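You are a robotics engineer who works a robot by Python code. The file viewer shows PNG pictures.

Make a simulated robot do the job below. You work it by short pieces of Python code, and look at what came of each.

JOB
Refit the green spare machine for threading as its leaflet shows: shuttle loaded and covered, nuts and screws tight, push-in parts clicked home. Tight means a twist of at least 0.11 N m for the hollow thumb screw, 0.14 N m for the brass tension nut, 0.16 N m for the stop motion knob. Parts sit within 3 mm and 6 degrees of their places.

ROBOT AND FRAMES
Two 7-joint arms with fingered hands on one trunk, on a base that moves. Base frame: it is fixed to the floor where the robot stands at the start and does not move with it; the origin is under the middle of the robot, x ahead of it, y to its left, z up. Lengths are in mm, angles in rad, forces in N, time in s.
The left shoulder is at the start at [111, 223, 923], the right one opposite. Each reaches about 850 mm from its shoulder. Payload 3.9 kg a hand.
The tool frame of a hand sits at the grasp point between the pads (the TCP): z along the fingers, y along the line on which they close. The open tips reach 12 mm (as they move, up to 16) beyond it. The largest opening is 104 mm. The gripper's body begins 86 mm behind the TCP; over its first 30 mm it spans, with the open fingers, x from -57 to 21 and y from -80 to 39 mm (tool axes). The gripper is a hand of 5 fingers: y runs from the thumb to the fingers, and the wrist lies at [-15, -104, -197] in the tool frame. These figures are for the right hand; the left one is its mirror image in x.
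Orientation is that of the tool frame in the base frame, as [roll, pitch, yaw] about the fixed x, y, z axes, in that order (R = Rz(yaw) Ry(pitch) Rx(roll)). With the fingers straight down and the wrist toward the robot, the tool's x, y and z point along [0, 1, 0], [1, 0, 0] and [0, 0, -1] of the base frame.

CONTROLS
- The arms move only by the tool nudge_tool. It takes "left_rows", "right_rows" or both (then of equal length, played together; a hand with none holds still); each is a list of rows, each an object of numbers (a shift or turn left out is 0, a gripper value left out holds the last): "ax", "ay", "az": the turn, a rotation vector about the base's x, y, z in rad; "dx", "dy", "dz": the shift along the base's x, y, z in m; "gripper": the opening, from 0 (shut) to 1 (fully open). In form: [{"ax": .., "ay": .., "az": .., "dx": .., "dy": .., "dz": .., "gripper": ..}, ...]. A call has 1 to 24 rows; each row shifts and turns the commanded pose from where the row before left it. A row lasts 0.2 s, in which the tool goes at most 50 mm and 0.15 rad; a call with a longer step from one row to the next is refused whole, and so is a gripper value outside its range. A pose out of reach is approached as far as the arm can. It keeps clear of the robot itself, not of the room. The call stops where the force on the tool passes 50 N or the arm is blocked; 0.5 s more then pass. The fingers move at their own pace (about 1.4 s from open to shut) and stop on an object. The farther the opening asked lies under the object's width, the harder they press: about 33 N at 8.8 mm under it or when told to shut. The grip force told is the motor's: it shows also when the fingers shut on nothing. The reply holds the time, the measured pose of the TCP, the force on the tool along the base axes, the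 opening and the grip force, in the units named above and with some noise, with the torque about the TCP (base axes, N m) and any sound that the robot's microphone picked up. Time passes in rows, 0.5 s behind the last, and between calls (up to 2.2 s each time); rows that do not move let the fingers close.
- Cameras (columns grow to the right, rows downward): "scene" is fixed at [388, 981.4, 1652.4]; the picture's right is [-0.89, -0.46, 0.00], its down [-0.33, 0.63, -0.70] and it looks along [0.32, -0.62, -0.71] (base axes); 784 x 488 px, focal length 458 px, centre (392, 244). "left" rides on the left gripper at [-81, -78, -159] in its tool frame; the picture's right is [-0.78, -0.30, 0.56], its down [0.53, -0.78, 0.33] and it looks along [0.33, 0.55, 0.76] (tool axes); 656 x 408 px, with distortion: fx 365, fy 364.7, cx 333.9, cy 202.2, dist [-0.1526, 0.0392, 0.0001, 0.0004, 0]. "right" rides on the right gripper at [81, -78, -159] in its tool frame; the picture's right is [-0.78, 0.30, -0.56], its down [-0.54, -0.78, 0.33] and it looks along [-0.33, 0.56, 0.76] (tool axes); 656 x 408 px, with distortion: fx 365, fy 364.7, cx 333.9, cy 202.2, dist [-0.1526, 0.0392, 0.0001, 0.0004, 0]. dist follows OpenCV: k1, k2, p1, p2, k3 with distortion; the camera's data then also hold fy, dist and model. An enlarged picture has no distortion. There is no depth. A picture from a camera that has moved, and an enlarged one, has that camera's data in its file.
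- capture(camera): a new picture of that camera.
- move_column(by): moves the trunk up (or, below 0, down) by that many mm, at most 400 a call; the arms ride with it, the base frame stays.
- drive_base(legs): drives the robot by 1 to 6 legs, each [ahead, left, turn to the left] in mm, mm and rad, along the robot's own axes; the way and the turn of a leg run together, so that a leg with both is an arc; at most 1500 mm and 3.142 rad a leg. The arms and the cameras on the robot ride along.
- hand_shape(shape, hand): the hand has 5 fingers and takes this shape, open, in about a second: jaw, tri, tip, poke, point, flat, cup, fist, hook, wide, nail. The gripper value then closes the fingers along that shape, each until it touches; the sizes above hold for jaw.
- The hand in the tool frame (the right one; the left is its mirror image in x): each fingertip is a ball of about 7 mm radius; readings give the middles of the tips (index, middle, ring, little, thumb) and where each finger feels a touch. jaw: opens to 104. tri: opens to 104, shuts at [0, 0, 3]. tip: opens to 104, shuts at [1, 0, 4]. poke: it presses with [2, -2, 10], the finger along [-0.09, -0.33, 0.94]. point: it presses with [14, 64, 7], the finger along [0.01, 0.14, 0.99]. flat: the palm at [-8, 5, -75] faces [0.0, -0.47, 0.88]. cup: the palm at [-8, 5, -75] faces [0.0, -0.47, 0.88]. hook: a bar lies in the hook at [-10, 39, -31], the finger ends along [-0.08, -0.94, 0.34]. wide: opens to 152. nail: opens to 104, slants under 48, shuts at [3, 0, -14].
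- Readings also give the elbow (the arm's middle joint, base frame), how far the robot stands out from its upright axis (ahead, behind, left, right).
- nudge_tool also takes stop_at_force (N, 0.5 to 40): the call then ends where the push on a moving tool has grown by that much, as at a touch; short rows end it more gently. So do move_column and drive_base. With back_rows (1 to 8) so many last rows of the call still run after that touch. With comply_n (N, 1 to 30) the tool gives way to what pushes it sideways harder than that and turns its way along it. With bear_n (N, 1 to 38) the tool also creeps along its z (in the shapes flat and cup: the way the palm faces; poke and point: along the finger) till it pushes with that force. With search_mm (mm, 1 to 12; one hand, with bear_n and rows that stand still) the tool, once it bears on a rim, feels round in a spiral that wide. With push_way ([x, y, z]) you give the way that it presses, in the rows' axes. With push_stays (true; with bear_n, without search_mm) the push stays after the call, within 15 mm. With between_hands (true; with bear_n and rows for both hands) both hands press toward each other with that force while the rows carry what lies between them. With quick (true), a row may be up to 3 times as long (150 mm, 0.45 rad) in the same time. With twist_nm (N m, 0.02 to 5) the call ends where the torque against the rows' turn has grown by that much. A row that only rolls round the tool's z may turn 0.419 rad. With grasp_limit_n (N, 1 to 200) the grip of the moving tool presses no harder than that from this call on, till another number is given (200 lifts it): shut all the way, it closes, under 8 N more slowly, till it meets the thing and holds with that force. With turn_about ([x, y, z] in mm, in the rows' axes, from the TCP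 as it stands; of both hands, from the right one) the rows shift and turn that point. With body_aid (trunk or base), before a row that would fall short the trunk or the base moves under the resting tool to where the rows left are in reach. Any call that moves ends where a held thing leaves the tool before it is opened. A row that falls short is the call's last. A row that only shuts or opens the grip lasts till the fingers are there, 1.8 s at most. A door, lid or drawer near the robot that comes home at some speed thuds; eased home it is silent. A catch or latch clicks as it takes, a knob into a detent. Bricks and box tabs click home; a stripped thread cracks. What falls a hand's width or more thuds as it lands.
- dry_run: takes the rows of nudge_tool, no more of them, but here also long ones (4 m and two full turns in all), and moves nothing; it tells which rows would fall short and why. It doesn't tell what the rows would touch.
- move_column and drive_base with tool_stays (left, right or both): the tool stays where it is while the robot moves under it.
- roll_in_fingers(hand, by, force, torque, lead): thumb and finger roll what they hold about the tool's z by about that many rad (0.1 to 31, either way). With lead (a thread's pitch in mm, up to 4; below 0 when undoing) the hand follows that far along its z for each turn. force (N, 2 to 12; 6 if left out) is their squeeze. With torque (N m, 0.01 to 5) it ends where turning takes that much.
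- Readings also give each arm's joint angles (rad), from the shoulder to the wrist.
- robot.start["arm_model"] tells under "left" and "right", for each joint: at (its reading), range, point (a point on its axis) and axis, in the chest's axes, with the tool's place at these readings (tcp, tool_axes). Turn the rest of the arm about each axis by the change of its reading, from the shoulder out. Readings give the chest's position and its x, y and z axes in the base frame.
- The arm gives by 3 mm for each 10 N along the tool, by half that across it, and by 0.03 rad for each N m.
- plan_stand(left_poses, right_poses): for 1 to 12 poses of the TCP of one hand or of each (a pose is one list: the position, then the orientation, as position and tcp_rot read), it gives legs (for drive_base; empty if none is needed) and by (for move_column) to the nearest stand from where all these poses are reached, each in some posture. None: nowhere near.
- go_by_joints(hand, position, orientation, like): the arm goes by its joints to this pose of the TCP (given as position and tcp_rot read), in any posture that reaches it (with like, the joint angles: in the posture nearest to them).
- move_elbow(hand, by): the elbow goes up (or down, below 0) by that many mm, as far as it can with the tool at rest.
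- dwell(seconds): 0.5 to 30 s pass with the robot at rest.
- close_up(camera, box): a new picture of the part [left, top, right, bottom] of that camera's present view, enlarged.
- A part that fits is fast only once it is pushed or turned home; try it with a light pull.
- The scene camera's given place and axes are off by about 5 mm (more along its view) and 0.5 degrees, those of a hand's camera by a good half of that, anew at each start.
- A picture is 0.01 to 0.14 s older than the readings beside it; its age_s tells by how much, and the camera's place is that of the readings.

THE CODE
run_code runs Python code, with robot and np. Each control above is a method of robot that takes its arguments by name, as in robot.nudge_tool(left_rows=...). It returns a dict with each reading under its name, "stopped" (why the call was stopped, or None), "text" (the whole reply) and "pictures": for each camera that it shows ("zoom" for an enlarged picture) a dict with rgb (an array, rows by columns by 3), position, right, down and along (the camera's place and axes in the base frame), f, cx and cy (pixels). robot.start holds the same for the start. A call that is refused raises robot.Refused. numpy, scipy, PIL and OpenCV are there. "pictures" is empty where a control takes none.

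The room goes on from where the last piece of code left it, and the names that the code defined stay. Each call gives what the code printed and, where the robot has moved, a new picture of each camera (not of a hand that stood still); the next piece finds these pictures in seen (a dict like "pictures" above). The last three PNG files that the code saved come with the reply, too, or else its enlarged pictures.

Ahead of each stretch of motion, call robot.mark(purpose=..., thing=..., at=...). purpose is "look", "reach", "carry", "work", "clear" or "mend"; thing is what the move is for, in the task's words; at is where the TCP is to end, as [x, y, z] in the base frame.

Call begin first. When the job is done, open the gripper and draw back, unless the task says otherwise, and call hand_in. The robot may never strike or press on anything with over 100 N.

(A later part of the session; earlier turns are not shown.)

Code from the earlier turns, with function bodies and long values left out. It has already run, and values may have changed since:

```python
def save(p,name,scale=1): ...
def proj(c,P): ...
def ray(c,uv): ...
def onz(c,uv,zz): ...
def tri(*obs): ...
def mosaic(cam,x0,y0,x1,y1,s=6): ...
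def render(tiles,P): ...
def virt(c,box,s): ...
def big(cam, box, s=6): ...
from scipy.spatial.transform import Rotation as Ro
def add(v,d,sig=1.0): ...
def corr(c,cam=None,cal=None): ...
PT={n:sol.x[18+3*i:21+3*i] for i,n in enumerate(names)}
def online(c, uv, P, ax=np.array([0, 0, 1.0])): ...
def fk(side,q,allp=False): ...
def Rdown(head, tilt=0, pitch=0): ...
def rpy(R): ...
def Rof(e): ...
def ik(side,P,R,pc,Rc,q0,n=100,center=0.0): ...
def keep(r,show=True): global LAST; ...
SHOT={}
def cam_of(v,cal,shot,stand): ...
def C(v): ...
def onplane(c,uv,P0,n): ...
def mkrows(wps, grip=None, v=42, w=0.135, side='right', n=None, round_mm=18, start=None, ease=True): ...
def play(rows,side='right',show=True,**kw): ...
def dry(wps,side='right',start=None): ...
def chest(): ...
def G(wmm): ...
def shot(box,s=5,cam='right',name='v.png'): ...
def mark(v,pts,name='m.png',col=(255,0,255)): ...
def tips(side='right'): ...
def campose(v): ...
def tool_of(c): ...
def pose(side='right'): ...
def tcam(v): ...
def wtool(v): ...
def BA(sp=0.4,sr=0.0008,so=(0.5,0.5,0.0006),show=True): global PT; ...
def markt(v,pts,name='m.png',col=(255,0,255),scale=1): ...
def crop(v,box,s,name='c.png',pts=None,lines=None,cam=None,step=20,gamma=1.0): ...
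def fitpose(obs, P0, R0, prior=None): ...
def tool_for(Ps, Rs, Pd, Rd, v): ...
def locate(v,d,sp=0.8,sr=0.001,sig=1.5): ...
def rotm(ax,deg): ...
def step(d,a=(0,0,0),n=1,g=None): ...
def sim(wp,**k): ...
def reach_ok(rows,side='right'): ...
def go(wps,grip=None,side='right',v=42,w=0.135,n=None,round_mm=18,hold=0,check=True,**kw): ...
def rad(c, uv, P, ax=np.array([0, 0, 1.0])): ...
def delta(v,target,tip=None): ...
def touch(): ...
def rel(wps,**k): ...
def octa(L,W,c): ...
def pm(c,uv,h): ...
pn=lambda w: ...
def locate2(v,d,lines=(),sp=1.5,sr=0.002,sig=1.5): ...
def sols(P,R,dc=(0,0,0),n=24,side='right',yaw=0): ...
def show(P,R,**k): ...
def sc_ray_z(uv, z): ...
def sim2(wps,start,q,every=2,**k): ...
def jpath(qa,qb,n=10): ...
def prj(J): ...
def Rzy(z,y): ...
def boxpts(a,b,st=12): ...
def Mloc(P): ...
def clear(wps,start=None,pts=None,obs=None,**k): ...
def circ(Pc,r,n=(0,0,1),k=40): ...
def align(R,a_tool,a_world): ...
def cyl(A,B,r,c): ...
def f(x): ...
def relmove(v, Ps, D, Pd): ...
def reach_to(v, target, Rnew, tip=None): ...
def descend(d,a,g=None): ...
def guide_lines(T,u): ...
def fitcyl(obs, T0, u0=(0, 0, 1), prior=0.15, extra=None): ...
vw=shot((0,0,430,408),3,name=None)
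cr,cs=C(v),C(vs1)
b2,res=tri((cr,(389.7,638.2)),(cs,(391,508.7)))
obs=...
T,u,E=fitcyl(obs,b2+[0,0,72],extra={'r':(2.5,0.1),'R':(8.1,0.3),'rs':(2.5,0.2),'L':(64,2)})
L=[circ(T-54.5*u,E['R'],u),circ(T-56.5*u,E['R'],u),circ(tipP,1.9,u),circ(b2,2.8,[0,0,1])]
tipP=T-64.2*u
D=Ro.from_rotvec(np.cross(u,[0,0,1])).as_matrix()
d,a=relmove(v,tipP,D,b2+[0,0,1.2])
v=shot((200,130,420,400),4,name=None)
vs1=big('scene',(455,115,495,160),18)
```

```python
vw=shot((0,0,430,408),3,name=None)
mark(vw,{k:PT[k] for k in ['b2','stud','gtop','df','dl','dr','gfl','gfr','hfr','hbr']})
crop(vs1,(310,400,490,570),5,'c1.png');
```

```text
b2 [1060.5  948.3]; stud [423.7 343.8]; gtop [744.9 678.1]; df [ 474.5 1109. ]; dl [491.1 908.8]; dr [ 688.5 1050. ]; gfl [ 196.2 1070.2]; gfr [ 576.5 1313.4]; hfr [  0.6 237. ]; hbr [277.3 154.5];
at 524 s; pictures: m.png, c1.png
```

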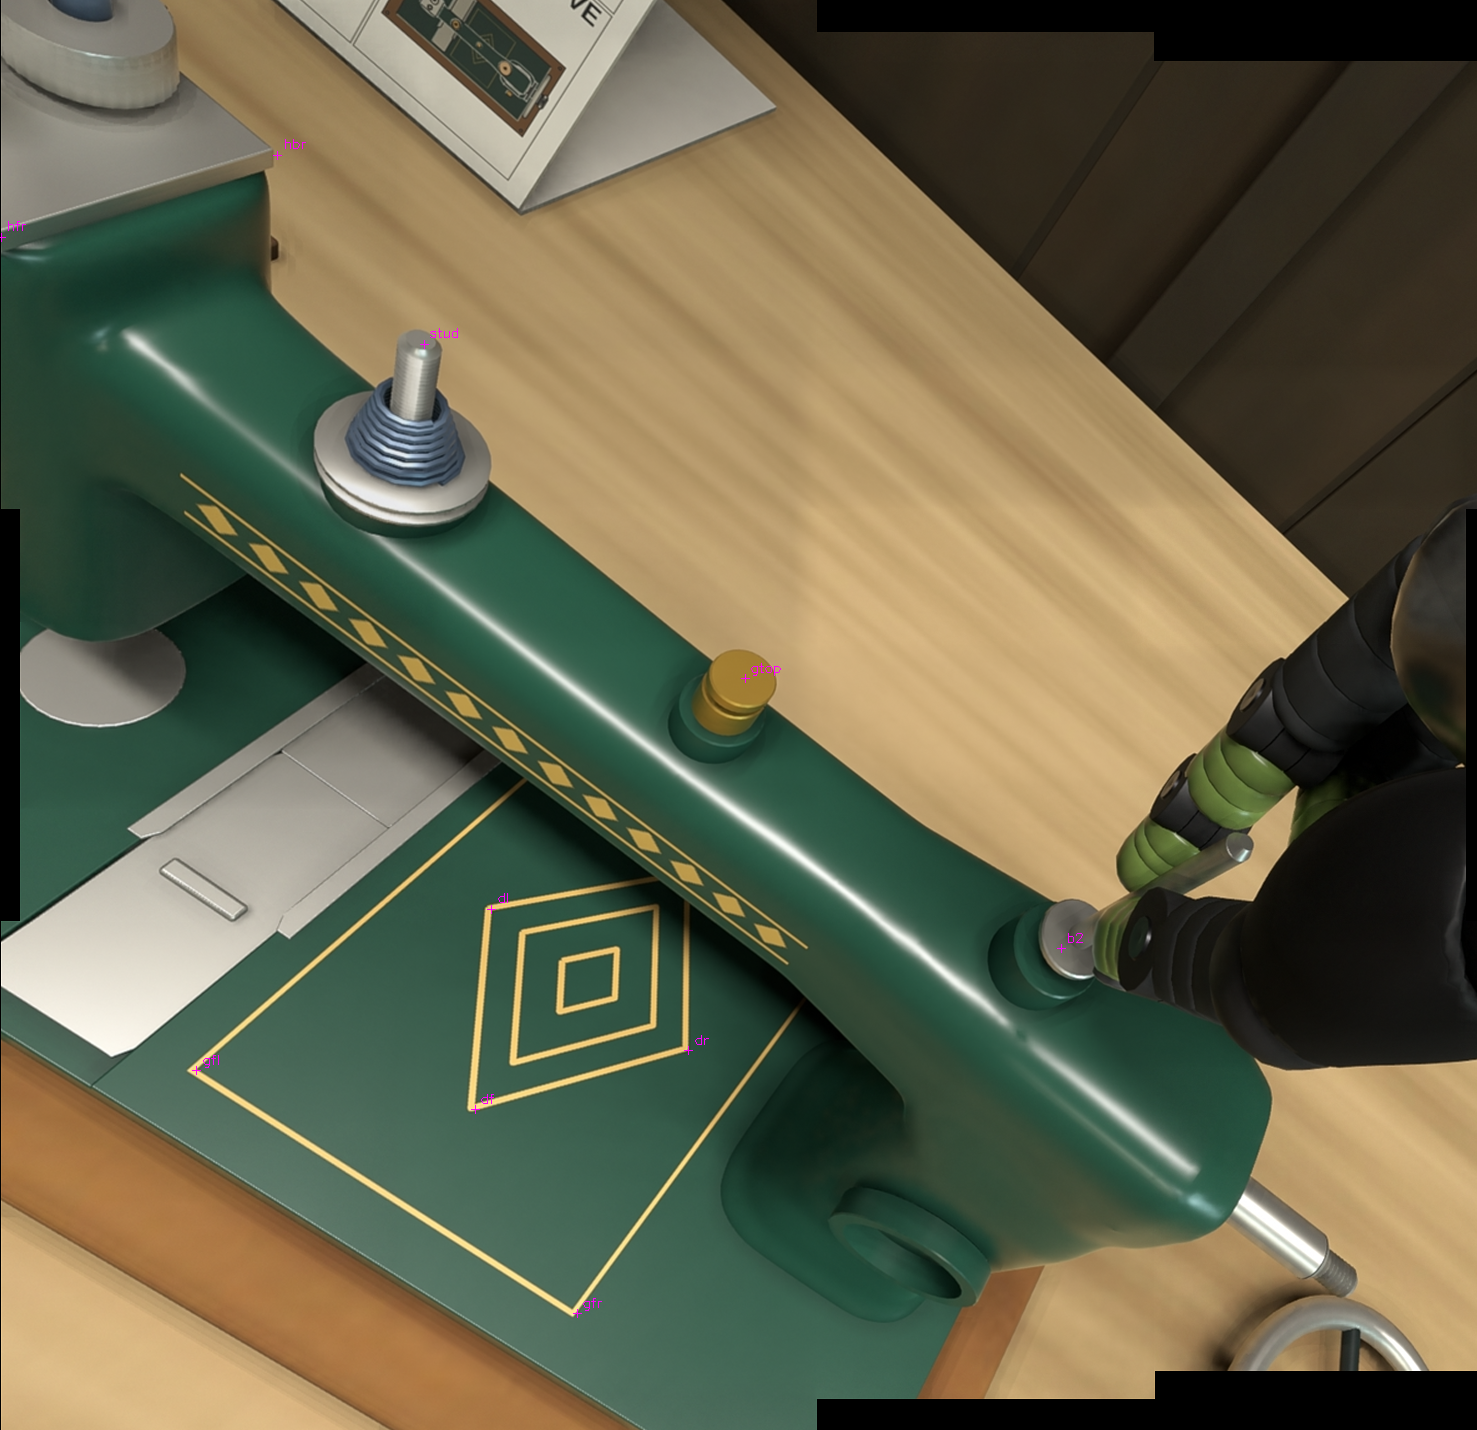

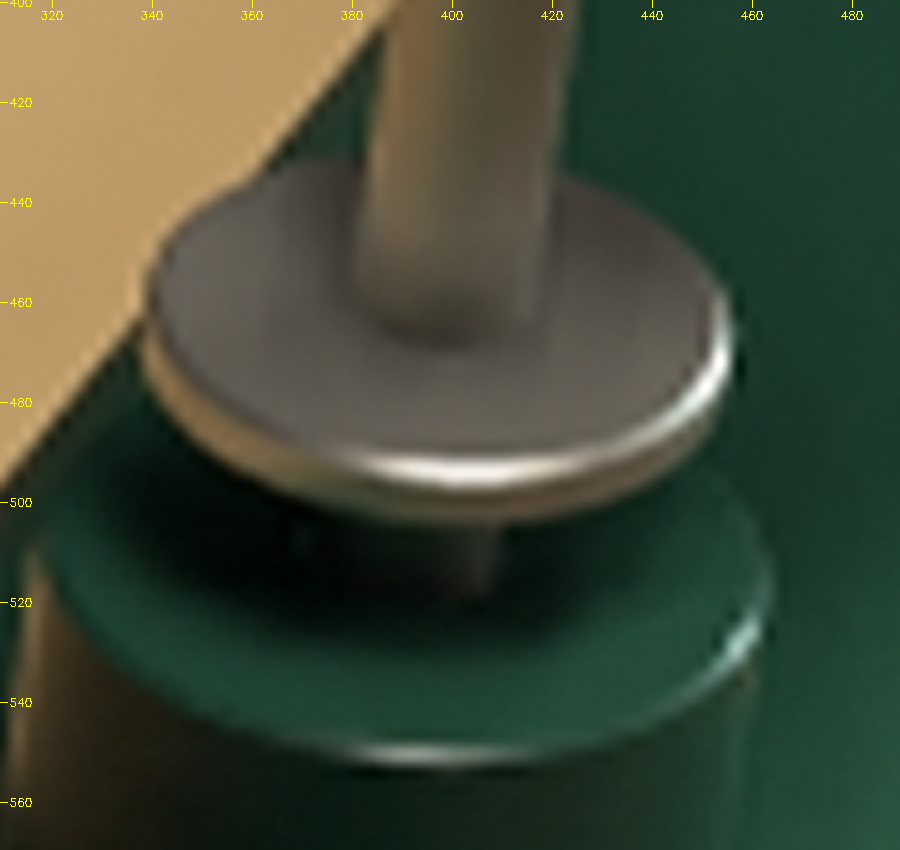

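```python
locate2(vw,{'stud':(419,339.5),'gtop':(742,676),'df':(472,1108),'dl':(489,908),'dr':(686,1048),'gfl':(191,1070),'gfr':(573,1313),'hbr':(272,151)},sp=2,sr=0.003)
SHOT[v['shot']]=SHOT[vw['shot']]
cr,cs=C(v),C(vs1)
obs=[(cr,'p',0,0,[(674,476)]),(cs,'p',0,0,[(449,115)]),(cr,'p',54.5,0,[(454,598.5)]),(cs,'p',54.5,0,[(398.5,460)]),
     (cr,'c',56.3,'R',[(397.5,602),(447,658)]),(cr,'c',54.8,'R',[(442,550)]),(cs,'c',56.3,'R',[(402,504),(345,485),(448,489)]),(cs,'c',54.8,'R',[(338.5,459),(456.5,467),(375,431)])]
T,u,E=fitcyl(obs,b2+[0,0,62],extra={'R':(8.05,0.1)})
tipP=T-64.2*u; print(tipP.round(2),(b2-tipP).round(2))
L=[circ(T-54.5*u,E['R'],u),circ(T-63.6*u,2.5,u),circ(b2,2.8,[0,0,1]),circ(b2,10,[0,0,1])]
crop(vs1,(310,400,490,570),5,'c1.png',lines=L,gamma=0.55); crop(v,(320,520,500,720),4,'c2.png',gamma=0.8,lines=L);
```

```text
shot [ 0.1917  0.3408  0.4608 -0.0003  0.001   0.    ] res px [-0.1  0.6 -0.3 -0.2 -0.6  0.3 -0.9 -0.3 -0.   1.1  1.  -0.6  0.6  0.   0.2 -0.6]
T [ 652.04   21.95 1059.87] u [-0.011  0.017  1.   ] {'R': 8.01} res [ 0.03 -0.28  0.24 -0.15 -0.19  0.38 -0.16  0.07  0.24  0.05 -0.07 -0.22 -0.02 -0.14 -0.01  0.1  -0.16]
[652.75  20.88 995.68] [-0.45  0.92  2.42]
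at 524 s; pictures: c1.png, c2.png
```

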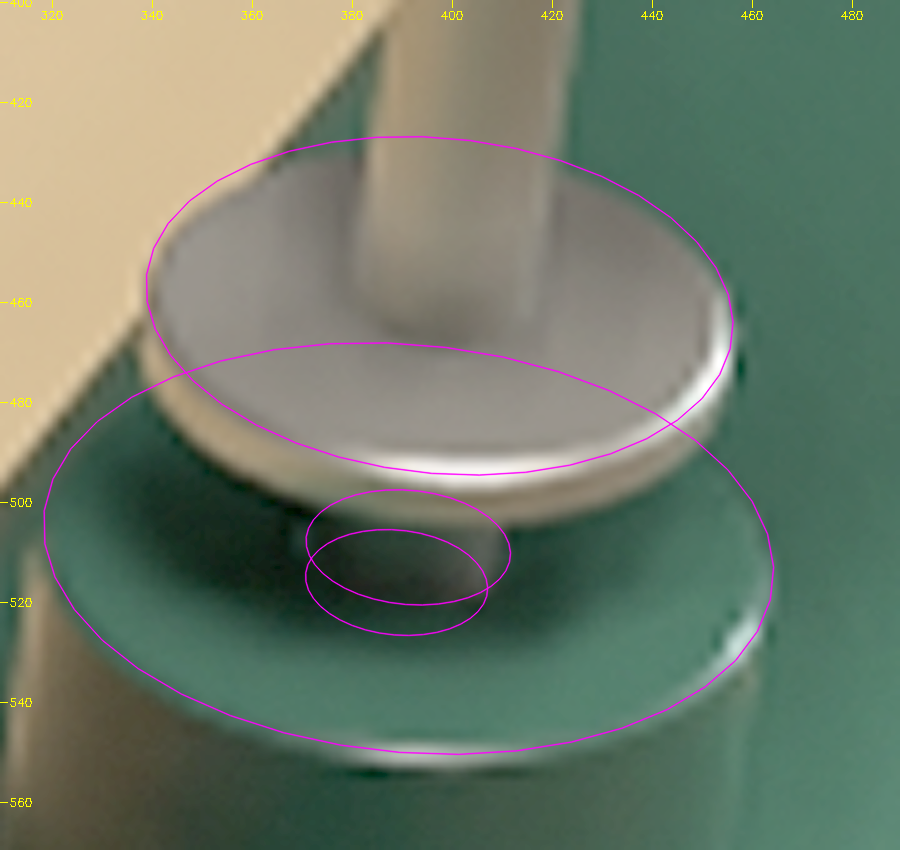

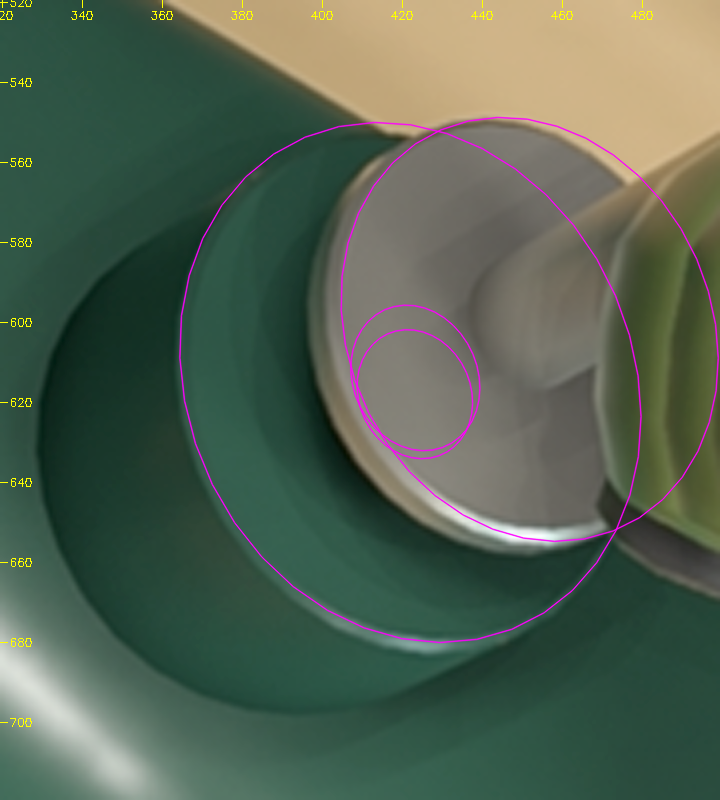

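```python
play(step([-0.3,0.7,0.7],[0.008,0.005,0])+step([0,0,-9],n=6),stop_at_force=3.8); touch()
v=shot((200,130,420,400),4,name=None); vs1=big('scene',(455,115,495,160),18); save(vs1,'vs.png')
crop(v,(320,420,720,720),2,'c2.png',gamma=0.8);
```

```text
t 525.6 P [651.1, 21.2, 1033.0] rot [3.029, -0.037, 1.656] F [-0.4, -0.5, 1.6] T [0.0, 0.0, -0.01] w 0.0 g 3.5 | stop: stopped in row 6 (right hand): the force on the tool changed by as much as was asked; the commanded pose now lies on the row's line, as far along as the tool got | ["right joints allow a turn about the tool's z of: [1.92, -1.047]", "stopped in row 6 (right hand): the force on the tool changed by as much as was asked; the commanded pose now lies on the row's line, as far along as the tool got"]
   tips [[0.5, 8.2, 4.7], [0.4, -7.0, 2.5]] touch [[1.4, 3.1, 3.2], None, None, None, [-0.2, -2.2, 4.4]]
at 526 s; pictures: scene, vs.png, c2.png
```

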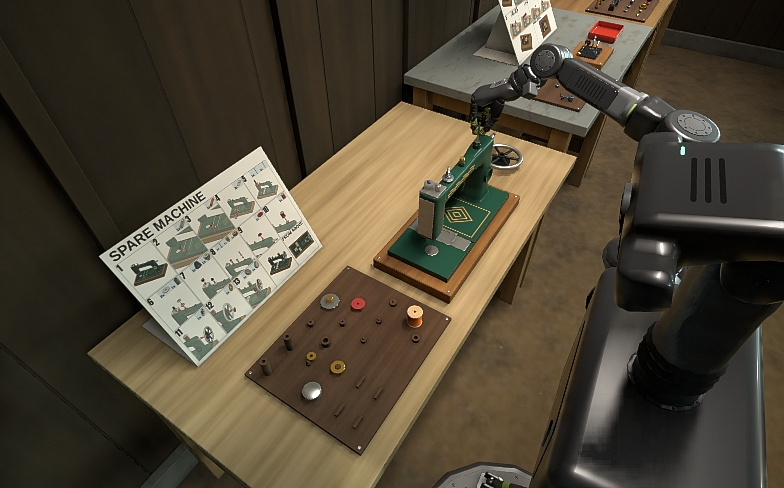

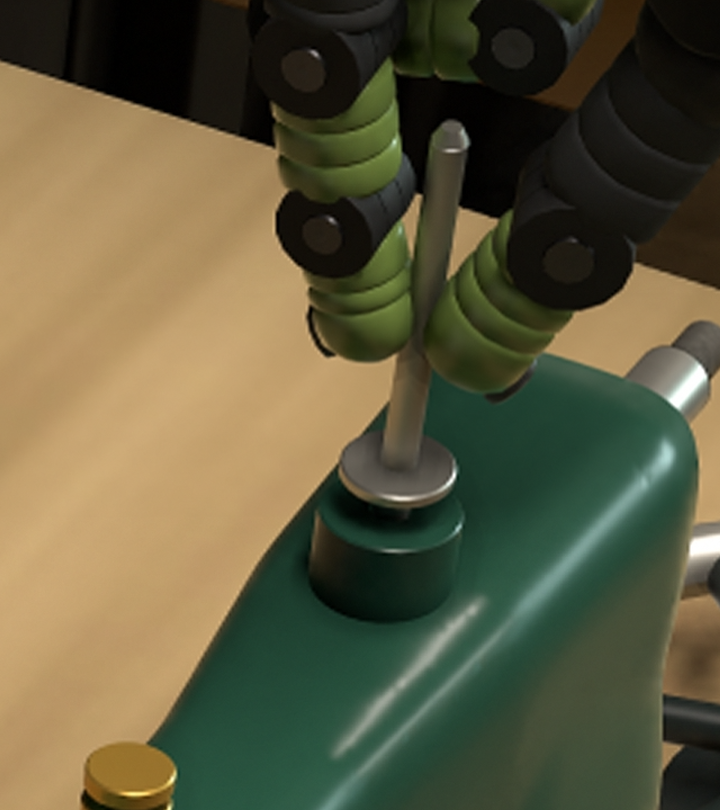

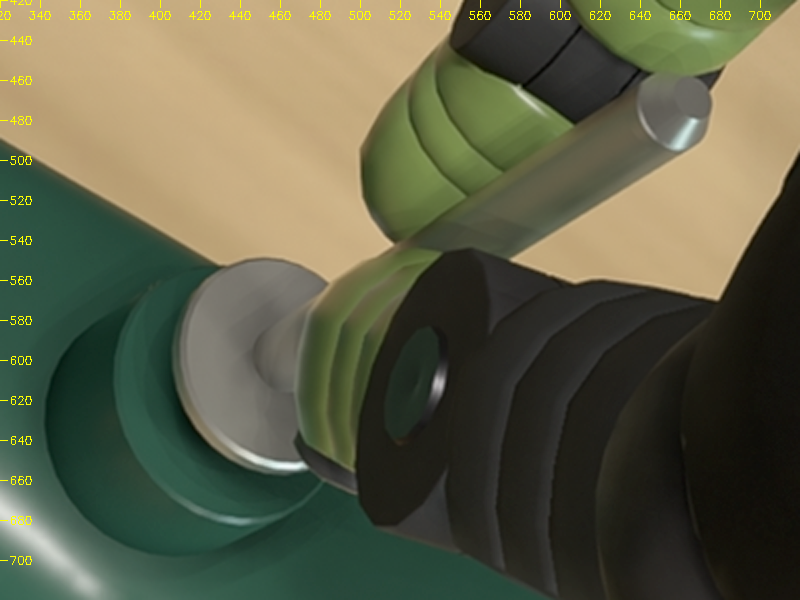

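```python
v6=shot((260,225,370,310),6,name=None); vs6=big('scene',(470,118,486,152),24)
save(vs6,'vs.png'); crop(v6,(60,130,460,460),3,'c2.png',gamma=0.7); print(v6['rgb'].shape)
vw=shot((0,0,430,408),3,name=None)
mark(vw,{k:PT[k] for k in ['b2','stud','gtop','df','dl','dr','gfl','gfr','hfr','hbr']})
```

```text
(523, 672, 3)
b2 [1063.5  948.5]; stud [418.9 344.1]; gtop [744.1 678.1]; df [ 480.9 1112.1]; dl [496.8 911.7]; dr [ 694.6 1052.2]; gfl [ 203.1 1074.2]; gfr [ 583.5 1316.5]; hbr [273.3 156.4];
at 526 s; pictures: vs.png, c2.png, m.png
```

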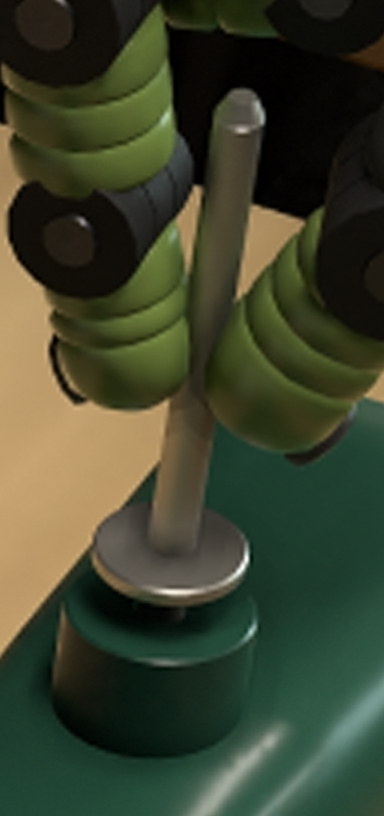

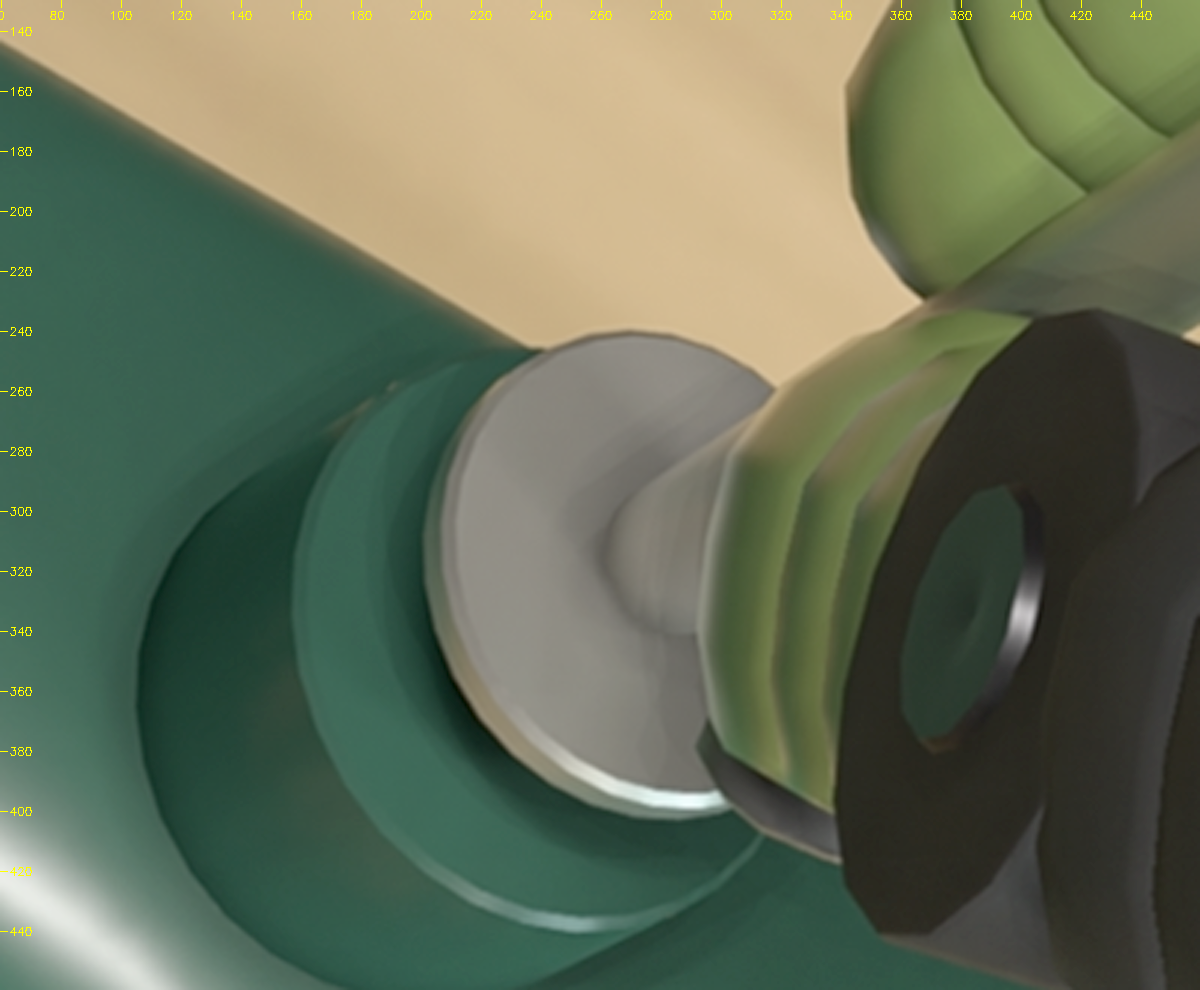

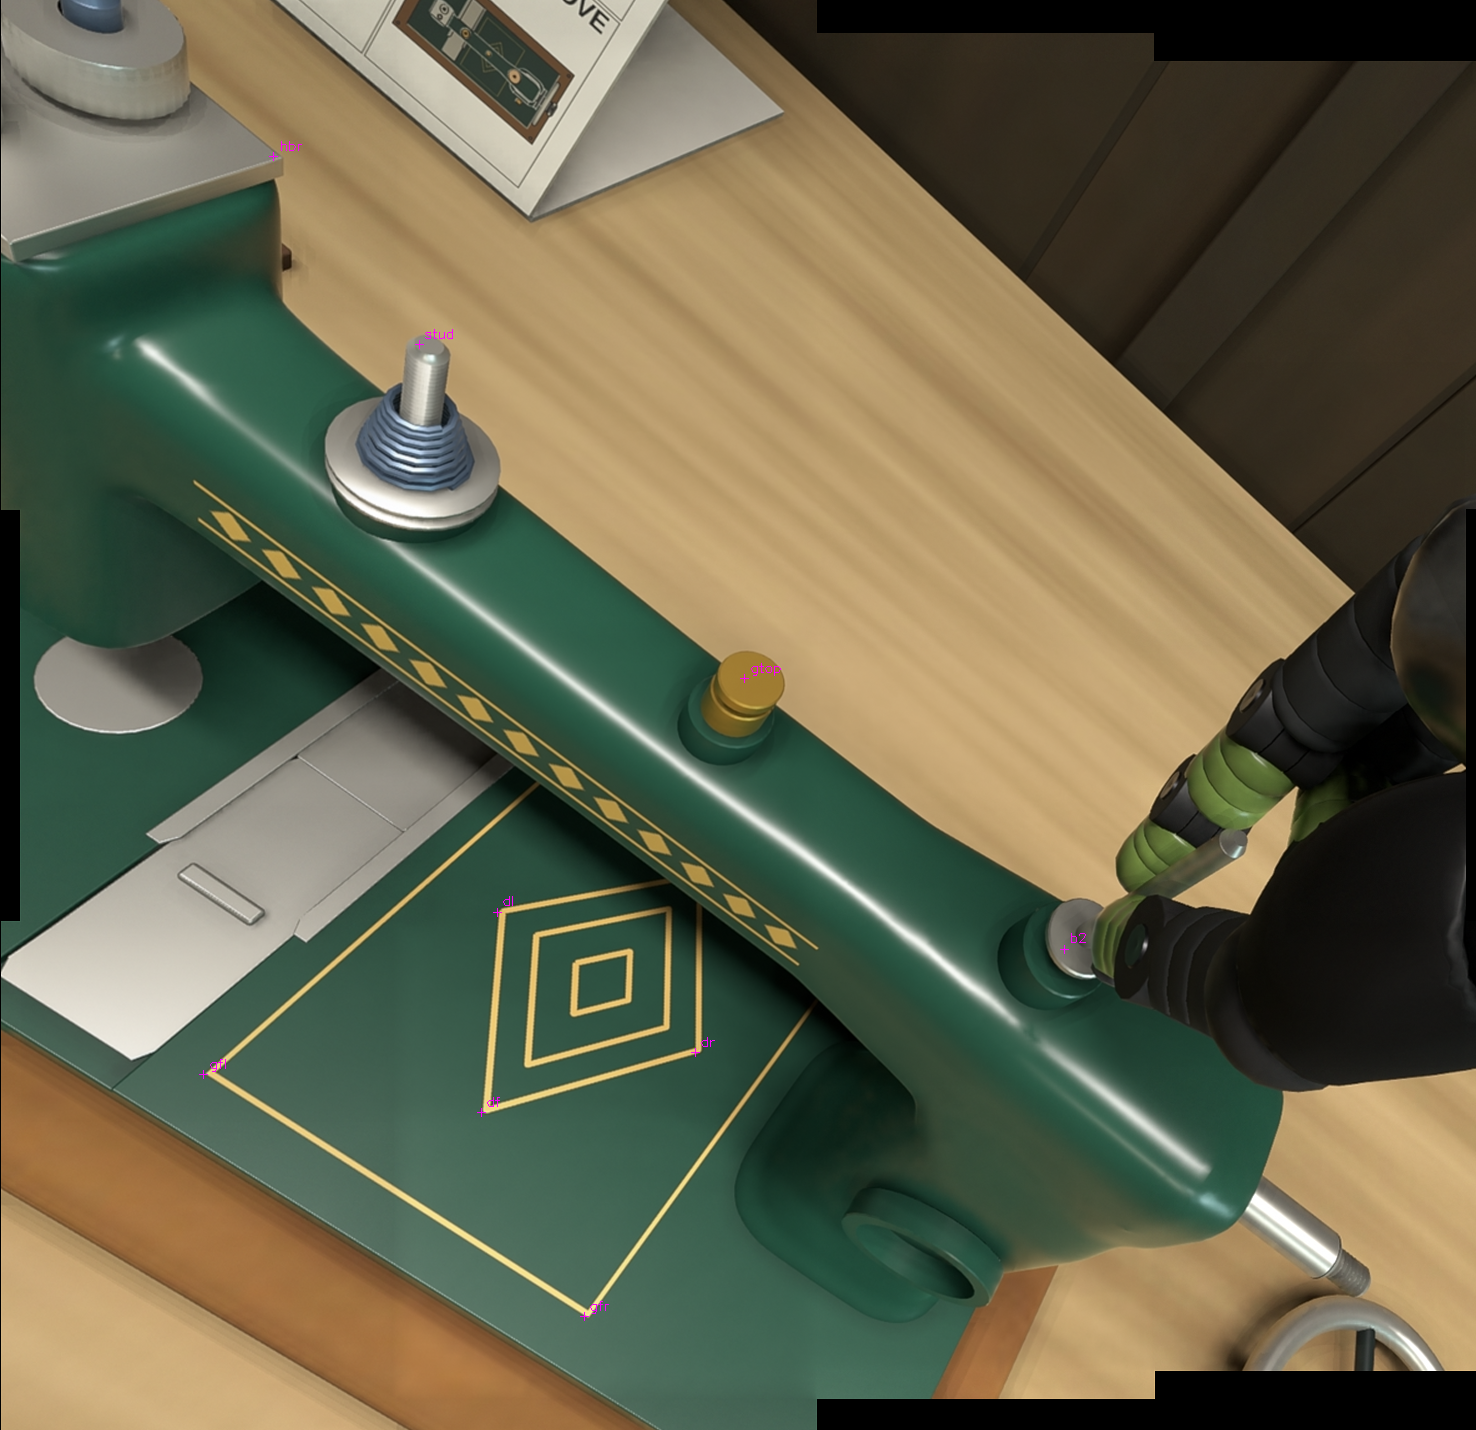

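```python
locate2(vw,{'stud':(428,344.5),'gtop':(751,678),'df':(486,1110),'dl':(502,911),'dr':(699,1050),'gfl':(208,1073),'gfr':(588,1313),'hbr':(282,159)},sp=2,sr=0.003)
SHOT[v['shot']]=SHOT[v6['shot']]=SHOT[vw['shot']]
crop(vs6,(30,480,290,780),4,'c1.png',gamma=0.6);
```

```text
shot [-0.9185  0.0313 -0.9741 -0.0005  0.0004  0.    ] res px [-0.   0.7 -0.4 -0.4 -0.2  0.2 -0.8 -0.5 -0.6  0.7  1.5 -0.6  0.3  0.9  0.  -0.8]
at 526 s; pictures: c1.png
```

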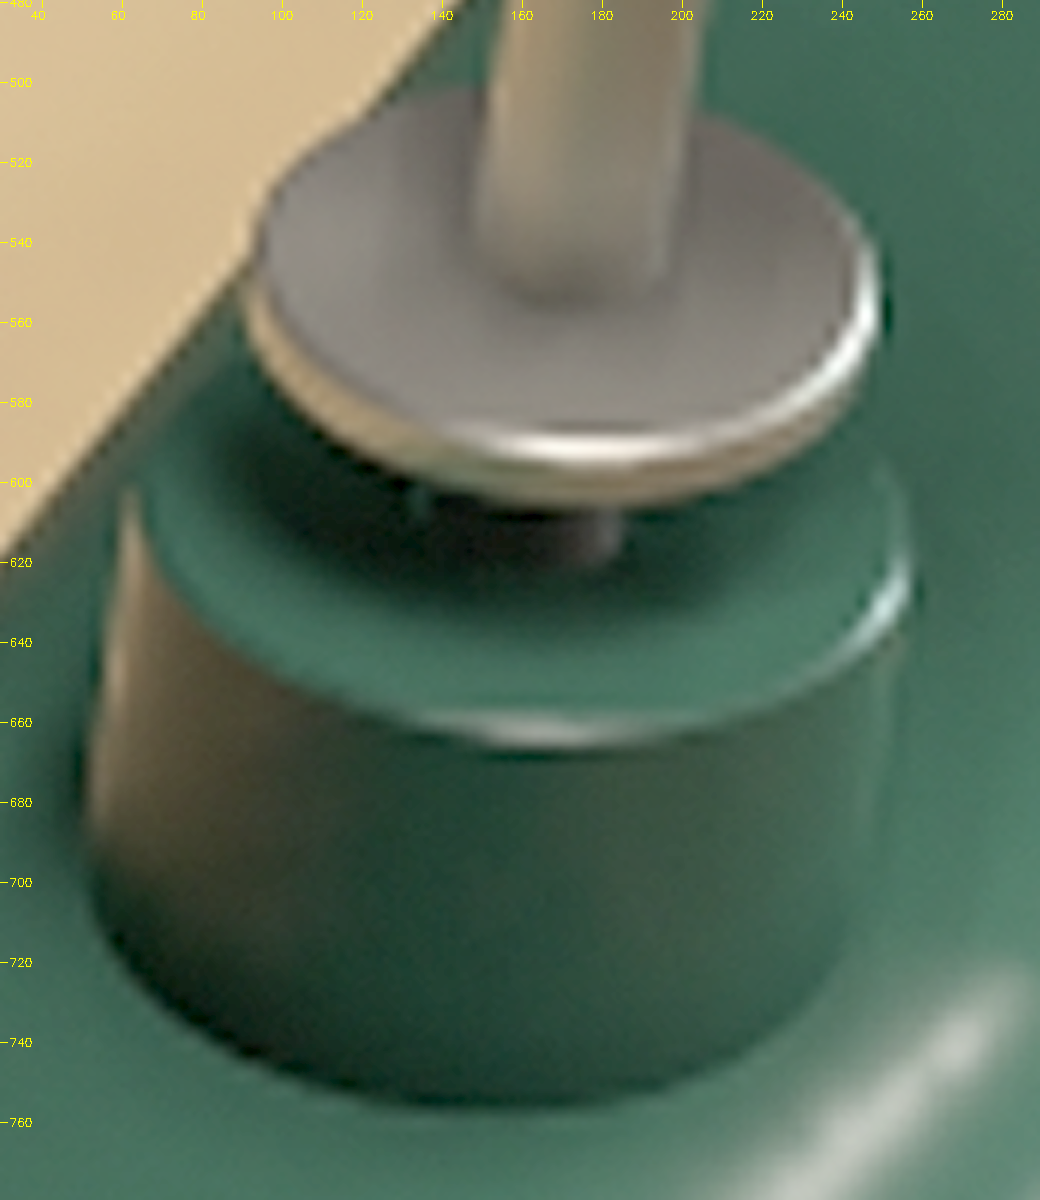

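```python
cr,cs=C(v6),C(vs6)
Tb,ub,Eb=fitcyl([(cr,'c',0.2,'R',[(255,438),(210,427),(159,330),(181,269),(300,421)]),(cs,'c',0.2,'R',[(165,662.5),(251,630),(66,605)])],b2,prior=0.001,extra={'R':(9.8,0.1)})
obs=[(C(v),'p',0,0,[(666,469)]),(cs,'p',0,0,[(242,95)]),(cr,'c',54.7,'R',[(285,396.5),(245,382),(209.5,305),(228,262),(270,241.5)]),(cs,'c',54.7,'R',[(177,591.5),(243,566),(96,540)])]
T,u,E=fitcyl(obs,b2+[0,0,62],extra={'R':(7.8,0.1)})
print('flange top',(T-54.5*u-Tb).round(2),'tip',(T-64.2*u-Tb).round(2))
```

```text
T [652.27  21.63 997.83] u [-0. -0.  1.] {'R': 9.81} res [ 0.06  0.32  0.03 -0.   -0.06 -0.13 -0.29  0.04]
T [ 650.74   24.73 1059.98] u [-0.025  0.053  0.998] {'R': 7.79} res [ 0.12 -0.22  0.19  0.05  0.    0.18  0.13 -0.04  0.06 -0.25 -0.14 -0.03]
flange top [-0.15  0.22  7.74] tip [ 0.09 -0.29 -1.94]
at 526 s; pictures: none, as the robot has not moved
```

```python
play(step([0.8,-1.6,0.3])+[{}],grasp_limit_n=5); touch()
play(step([0,0,-6.4],n=8),stop_at_force=6); touch()
v=shot((200,130,420,400),4,name=None); vs1=big('scene',(455,115,495,160),18); save(vs1,'vs.png')
crop(v,(320,420,720,720),2,'c2.png',gamma=0.8);
```

```text
t 526.3 P [650.8, 20.7, 1033.4] rot [3.031, -0.037, 1.656] F [0.1, -0.8, 1.8] T [0.01, -0.01, 0.03] w 0.0 g 4.9 | stop: None | ["right joints allow a turn about the tool's z of: [1.92, -1.047]"]
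   tips [[0.5, 8.2, 4.7], [0.4, -7.0, 2.5]] touch [[0.8, 2.8, 3.2], None, None, None, [-0.6, -1.8, 4.2]]
t 528.4 P [651.9, 22.4, 1031.3] rot [3.026, -0.037, 1.659] F [0.2, 0.2, 6.7] T [0.04, 0.0, 0.0] w 0.0 g 5.2 | stop: None | ["right joints allow a turn about the tool's z of: [2.094, -1.047]"]
   tips [[0.5, 8.2, 4.7], [0.4, -7.0, 2.5]] touch [[1.1, 3.9, 3.9], None, None, None, [0.0, -1.1, 4.0]]
at 528 s; pictures: scene, vs.png, c2.png
```

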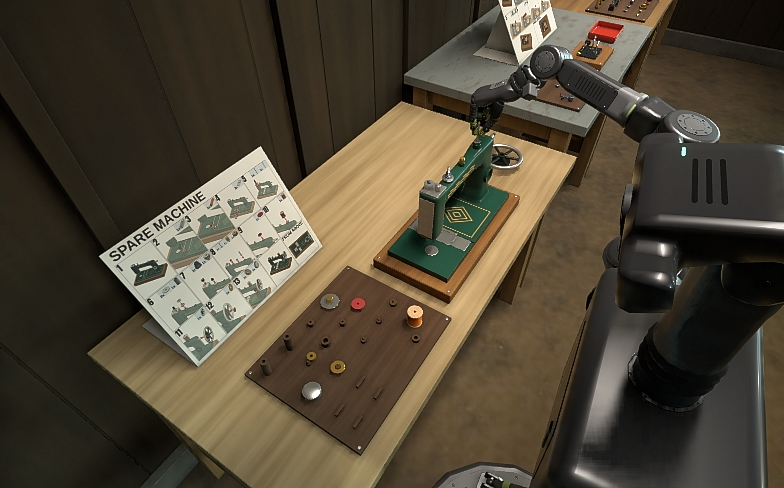

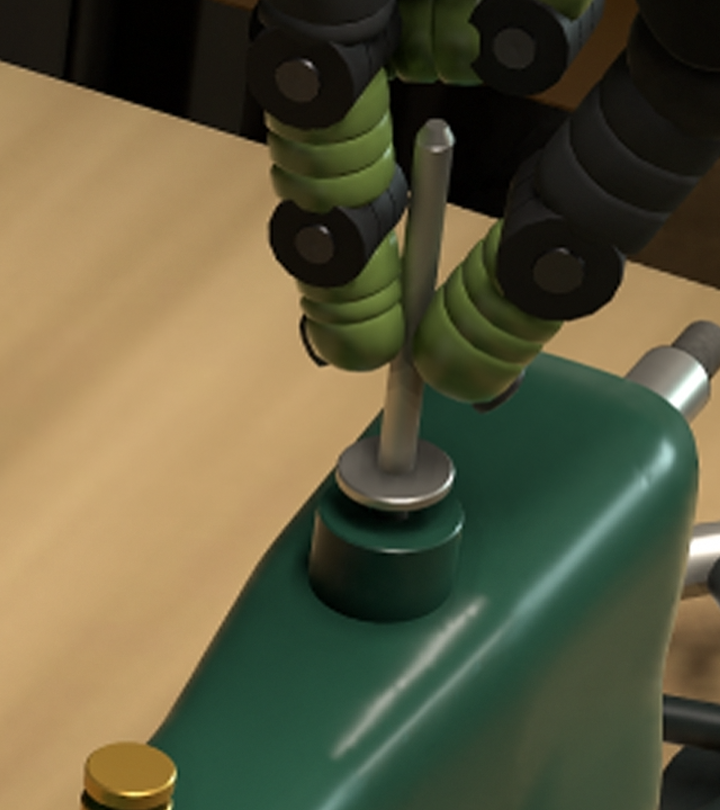

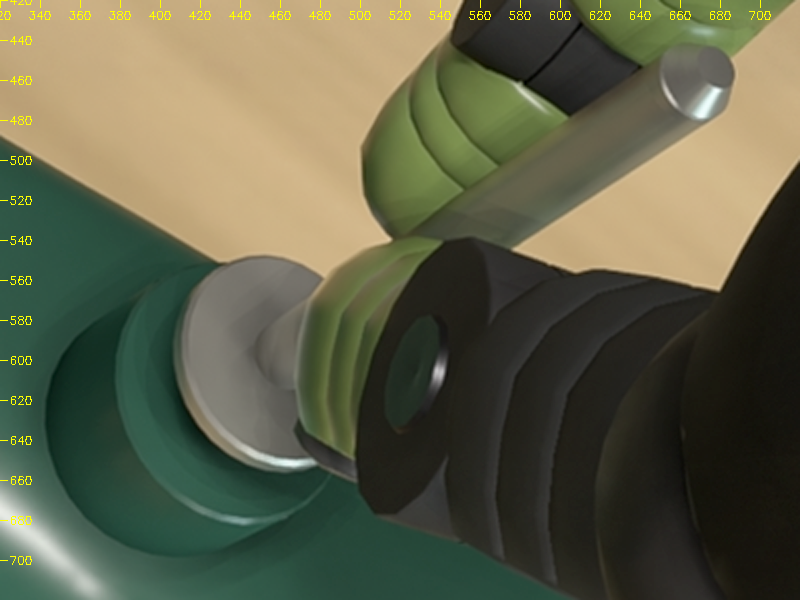

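```python
play(step([-0.4,-0.5,0])+step([0,0,-4.8],n=6),stop_at_force=5,grasp_limit_n=6.5); touch()
v=shot((200,130,420,400),4,name=None); vs1=big('scene',(455,115,495,160),18); save(vs1,'vs.png')
crop(v,(320,420,720,720),2,'c2.png',gamma=0.8);
```

```text
t 530.1 P [651.5, 20.2, 1026.1] rot [3.026, -0.037, 1.659] F [0.3, 0.4, 6.6] T [0.01, -0.01, -0.01] w 0.0 g 6.1 | stop: None | ["right joints allow a turn about the tool's z of: [2.094, -1.047]"]
   tips [[0.4, 6.4, 4.3], [0.4, -5.1, 3.6]] touch [[0.7, 2.7, 3.8], None, None, None, [0.4, -1.4, 3.7]]
at 530 s; pictures: scene, right, vs.png, c2.png
```

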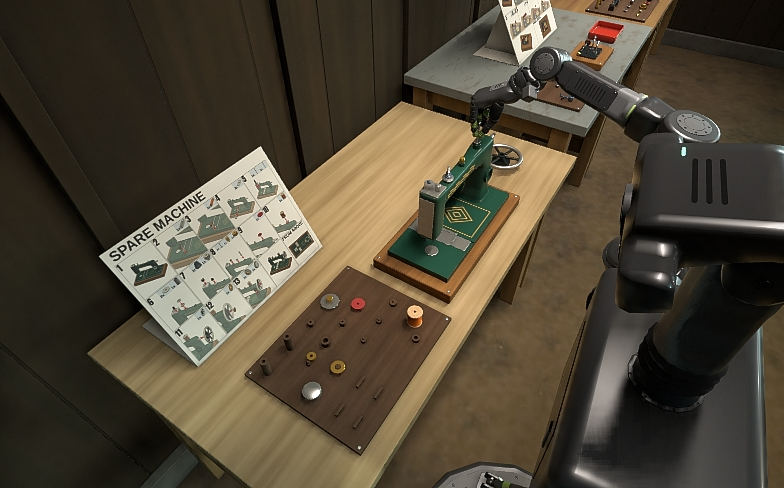

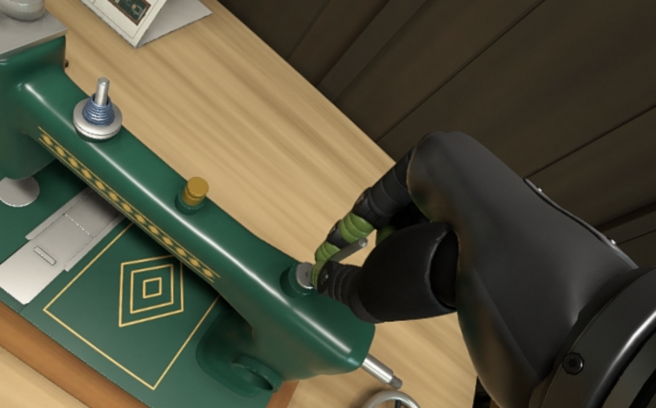

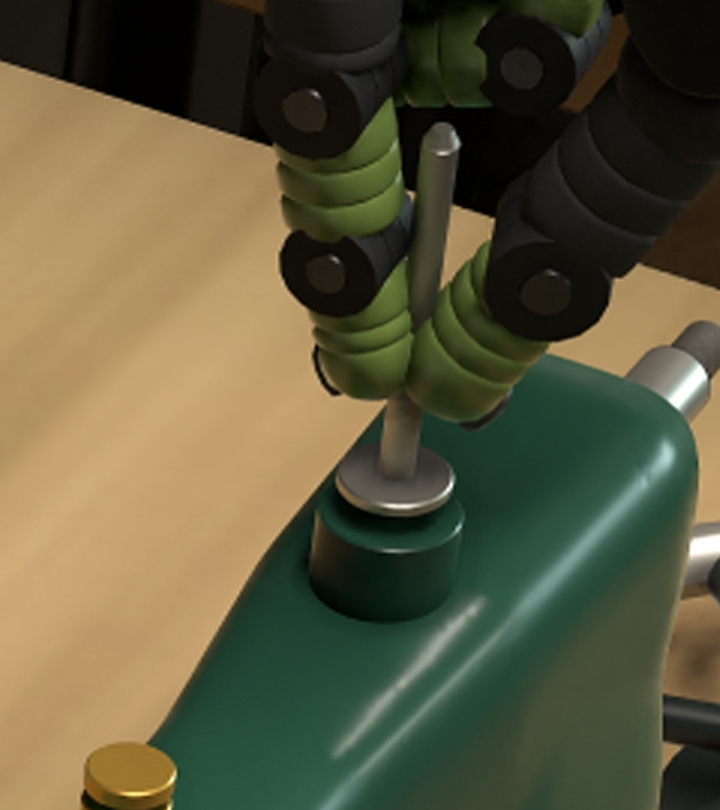

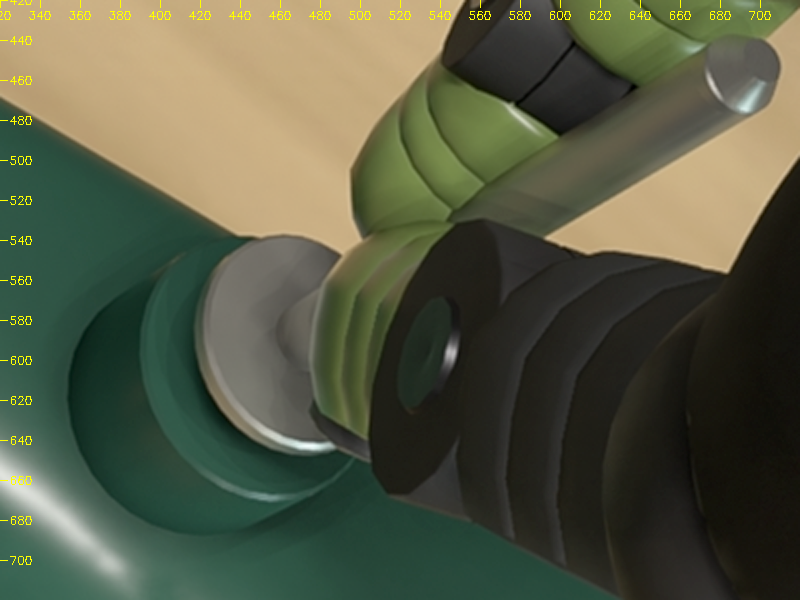

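```python
robot.mark(purpose='work',thing='spool pin',at=[652,21,1008])
rows=step([0,0,2.0])+[{'gripper':G(12)},{}]+step([0,0,-12.5],[0.07,0.05,0],n=2)+[{}]
play(rows); touch()
v=shot((200,130,420,400),4,name=None); vs1=big('scene',(455,115,495,160),18); save(vs1,'vs.png')
crop(v,(320,380,780,720),2,'c2.png',gamma=0.8);
```

```text
t 532.4 P [652.8, 20.2, 1011.5] rot [3.079, -0.112, 1.654] F [0.2, -0.1, 1.2] T [0.03, 0.01, 0.02] w 11.4 g 0.0 | stop: None | ["right joints allow a turn about the tool's z of: [2.094, -0.873]"]
   tips [[0.6, 12.6, 4.2], [-0.1, -14.3, 3.3]] touch [[0.7, 7.7, 7.8], None, None, None, None]
at 532 s; pictures: scene, right, vs.png, c2.png
```

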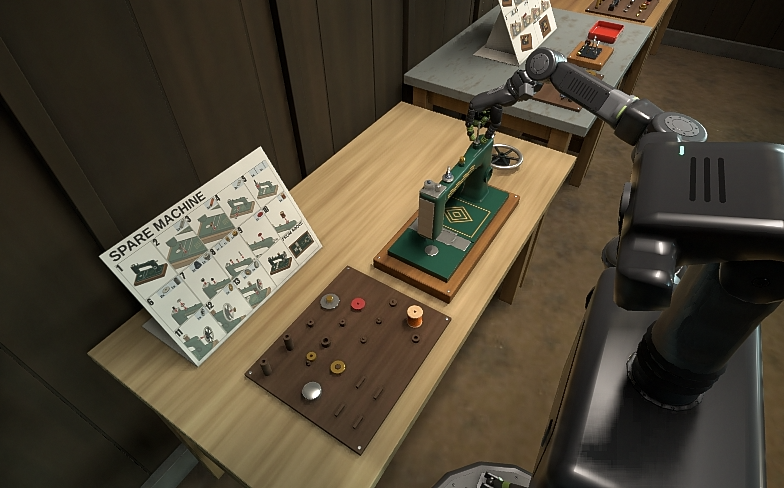

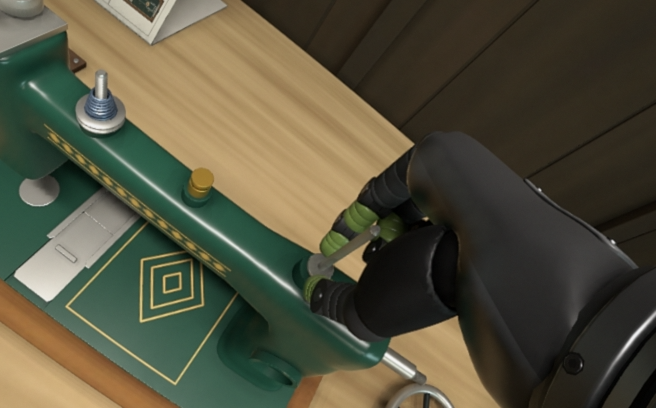

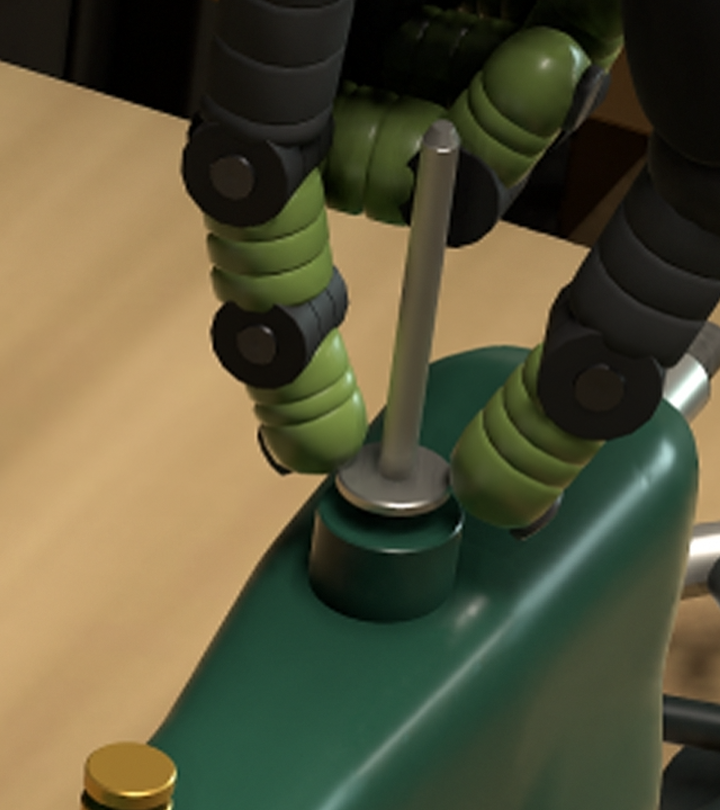

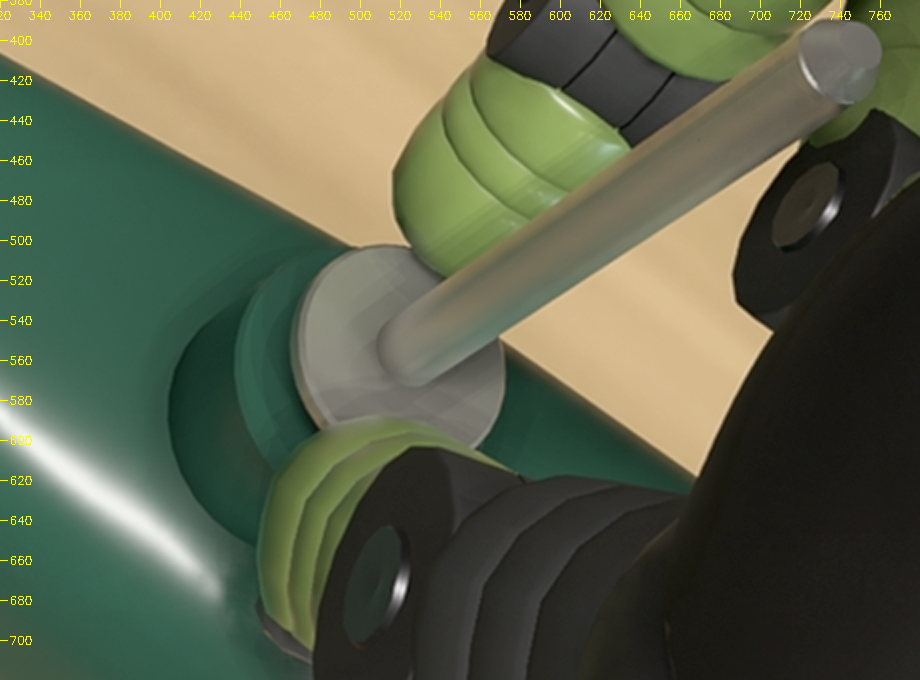

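```python
play(step([-0.3,0,3.4])+[{'gripper':0}]+[{}],grasp_limit_n=4); touch()
play(step([0,0,-12],n=10),stop_at_force=13); touch()
v=shot((200,130,420,400),4,name=None); vs1=big('scene',(455,115,495,160),18); save(vs1,'vs.png')
crop(v,(320,380,780,720),2,'c2.png',gamma=0.8);
```

```text
t 533.7 P [650.8, 19.1, 1014.4] rot [3.079, -0.112, 1.654] F [0.6, 0.6, -0.1] T [-0.04, 0.02, -0.01] w 5.3 g 3.5 | stop: None | ["right joints allow a turn about the tool's z of: [2.094, -0.873]"]
   tips [[1.1, 8.9, 4.3], [0.4, -8.2, 2.6]] touch [[0.2, 2.7, 3.1], None, None, None, [1.4, -1.1, 3.7]]
t 536.1 P [651.1, 18.9, 1009.7] rot [3.07, -0.109, 1.65] F [0.5, -0.9, 10.8] T [0.0, -0.03, 0.03] w 5.5 g 3.8 | stop: None | ["right joints allow a turn about the tool's z of: [2.094, -0.873]", 'heard: snap']
   tips [[1.1, 8.9, 4.3], [-0.2, -6.7, 2.4]] touch [[1.2, 6.3, 7.3], None, None, None, [-0.2, -5.8, 6.6]]
at 536 s; pictures: scene, right, vs.png, c2.png
```

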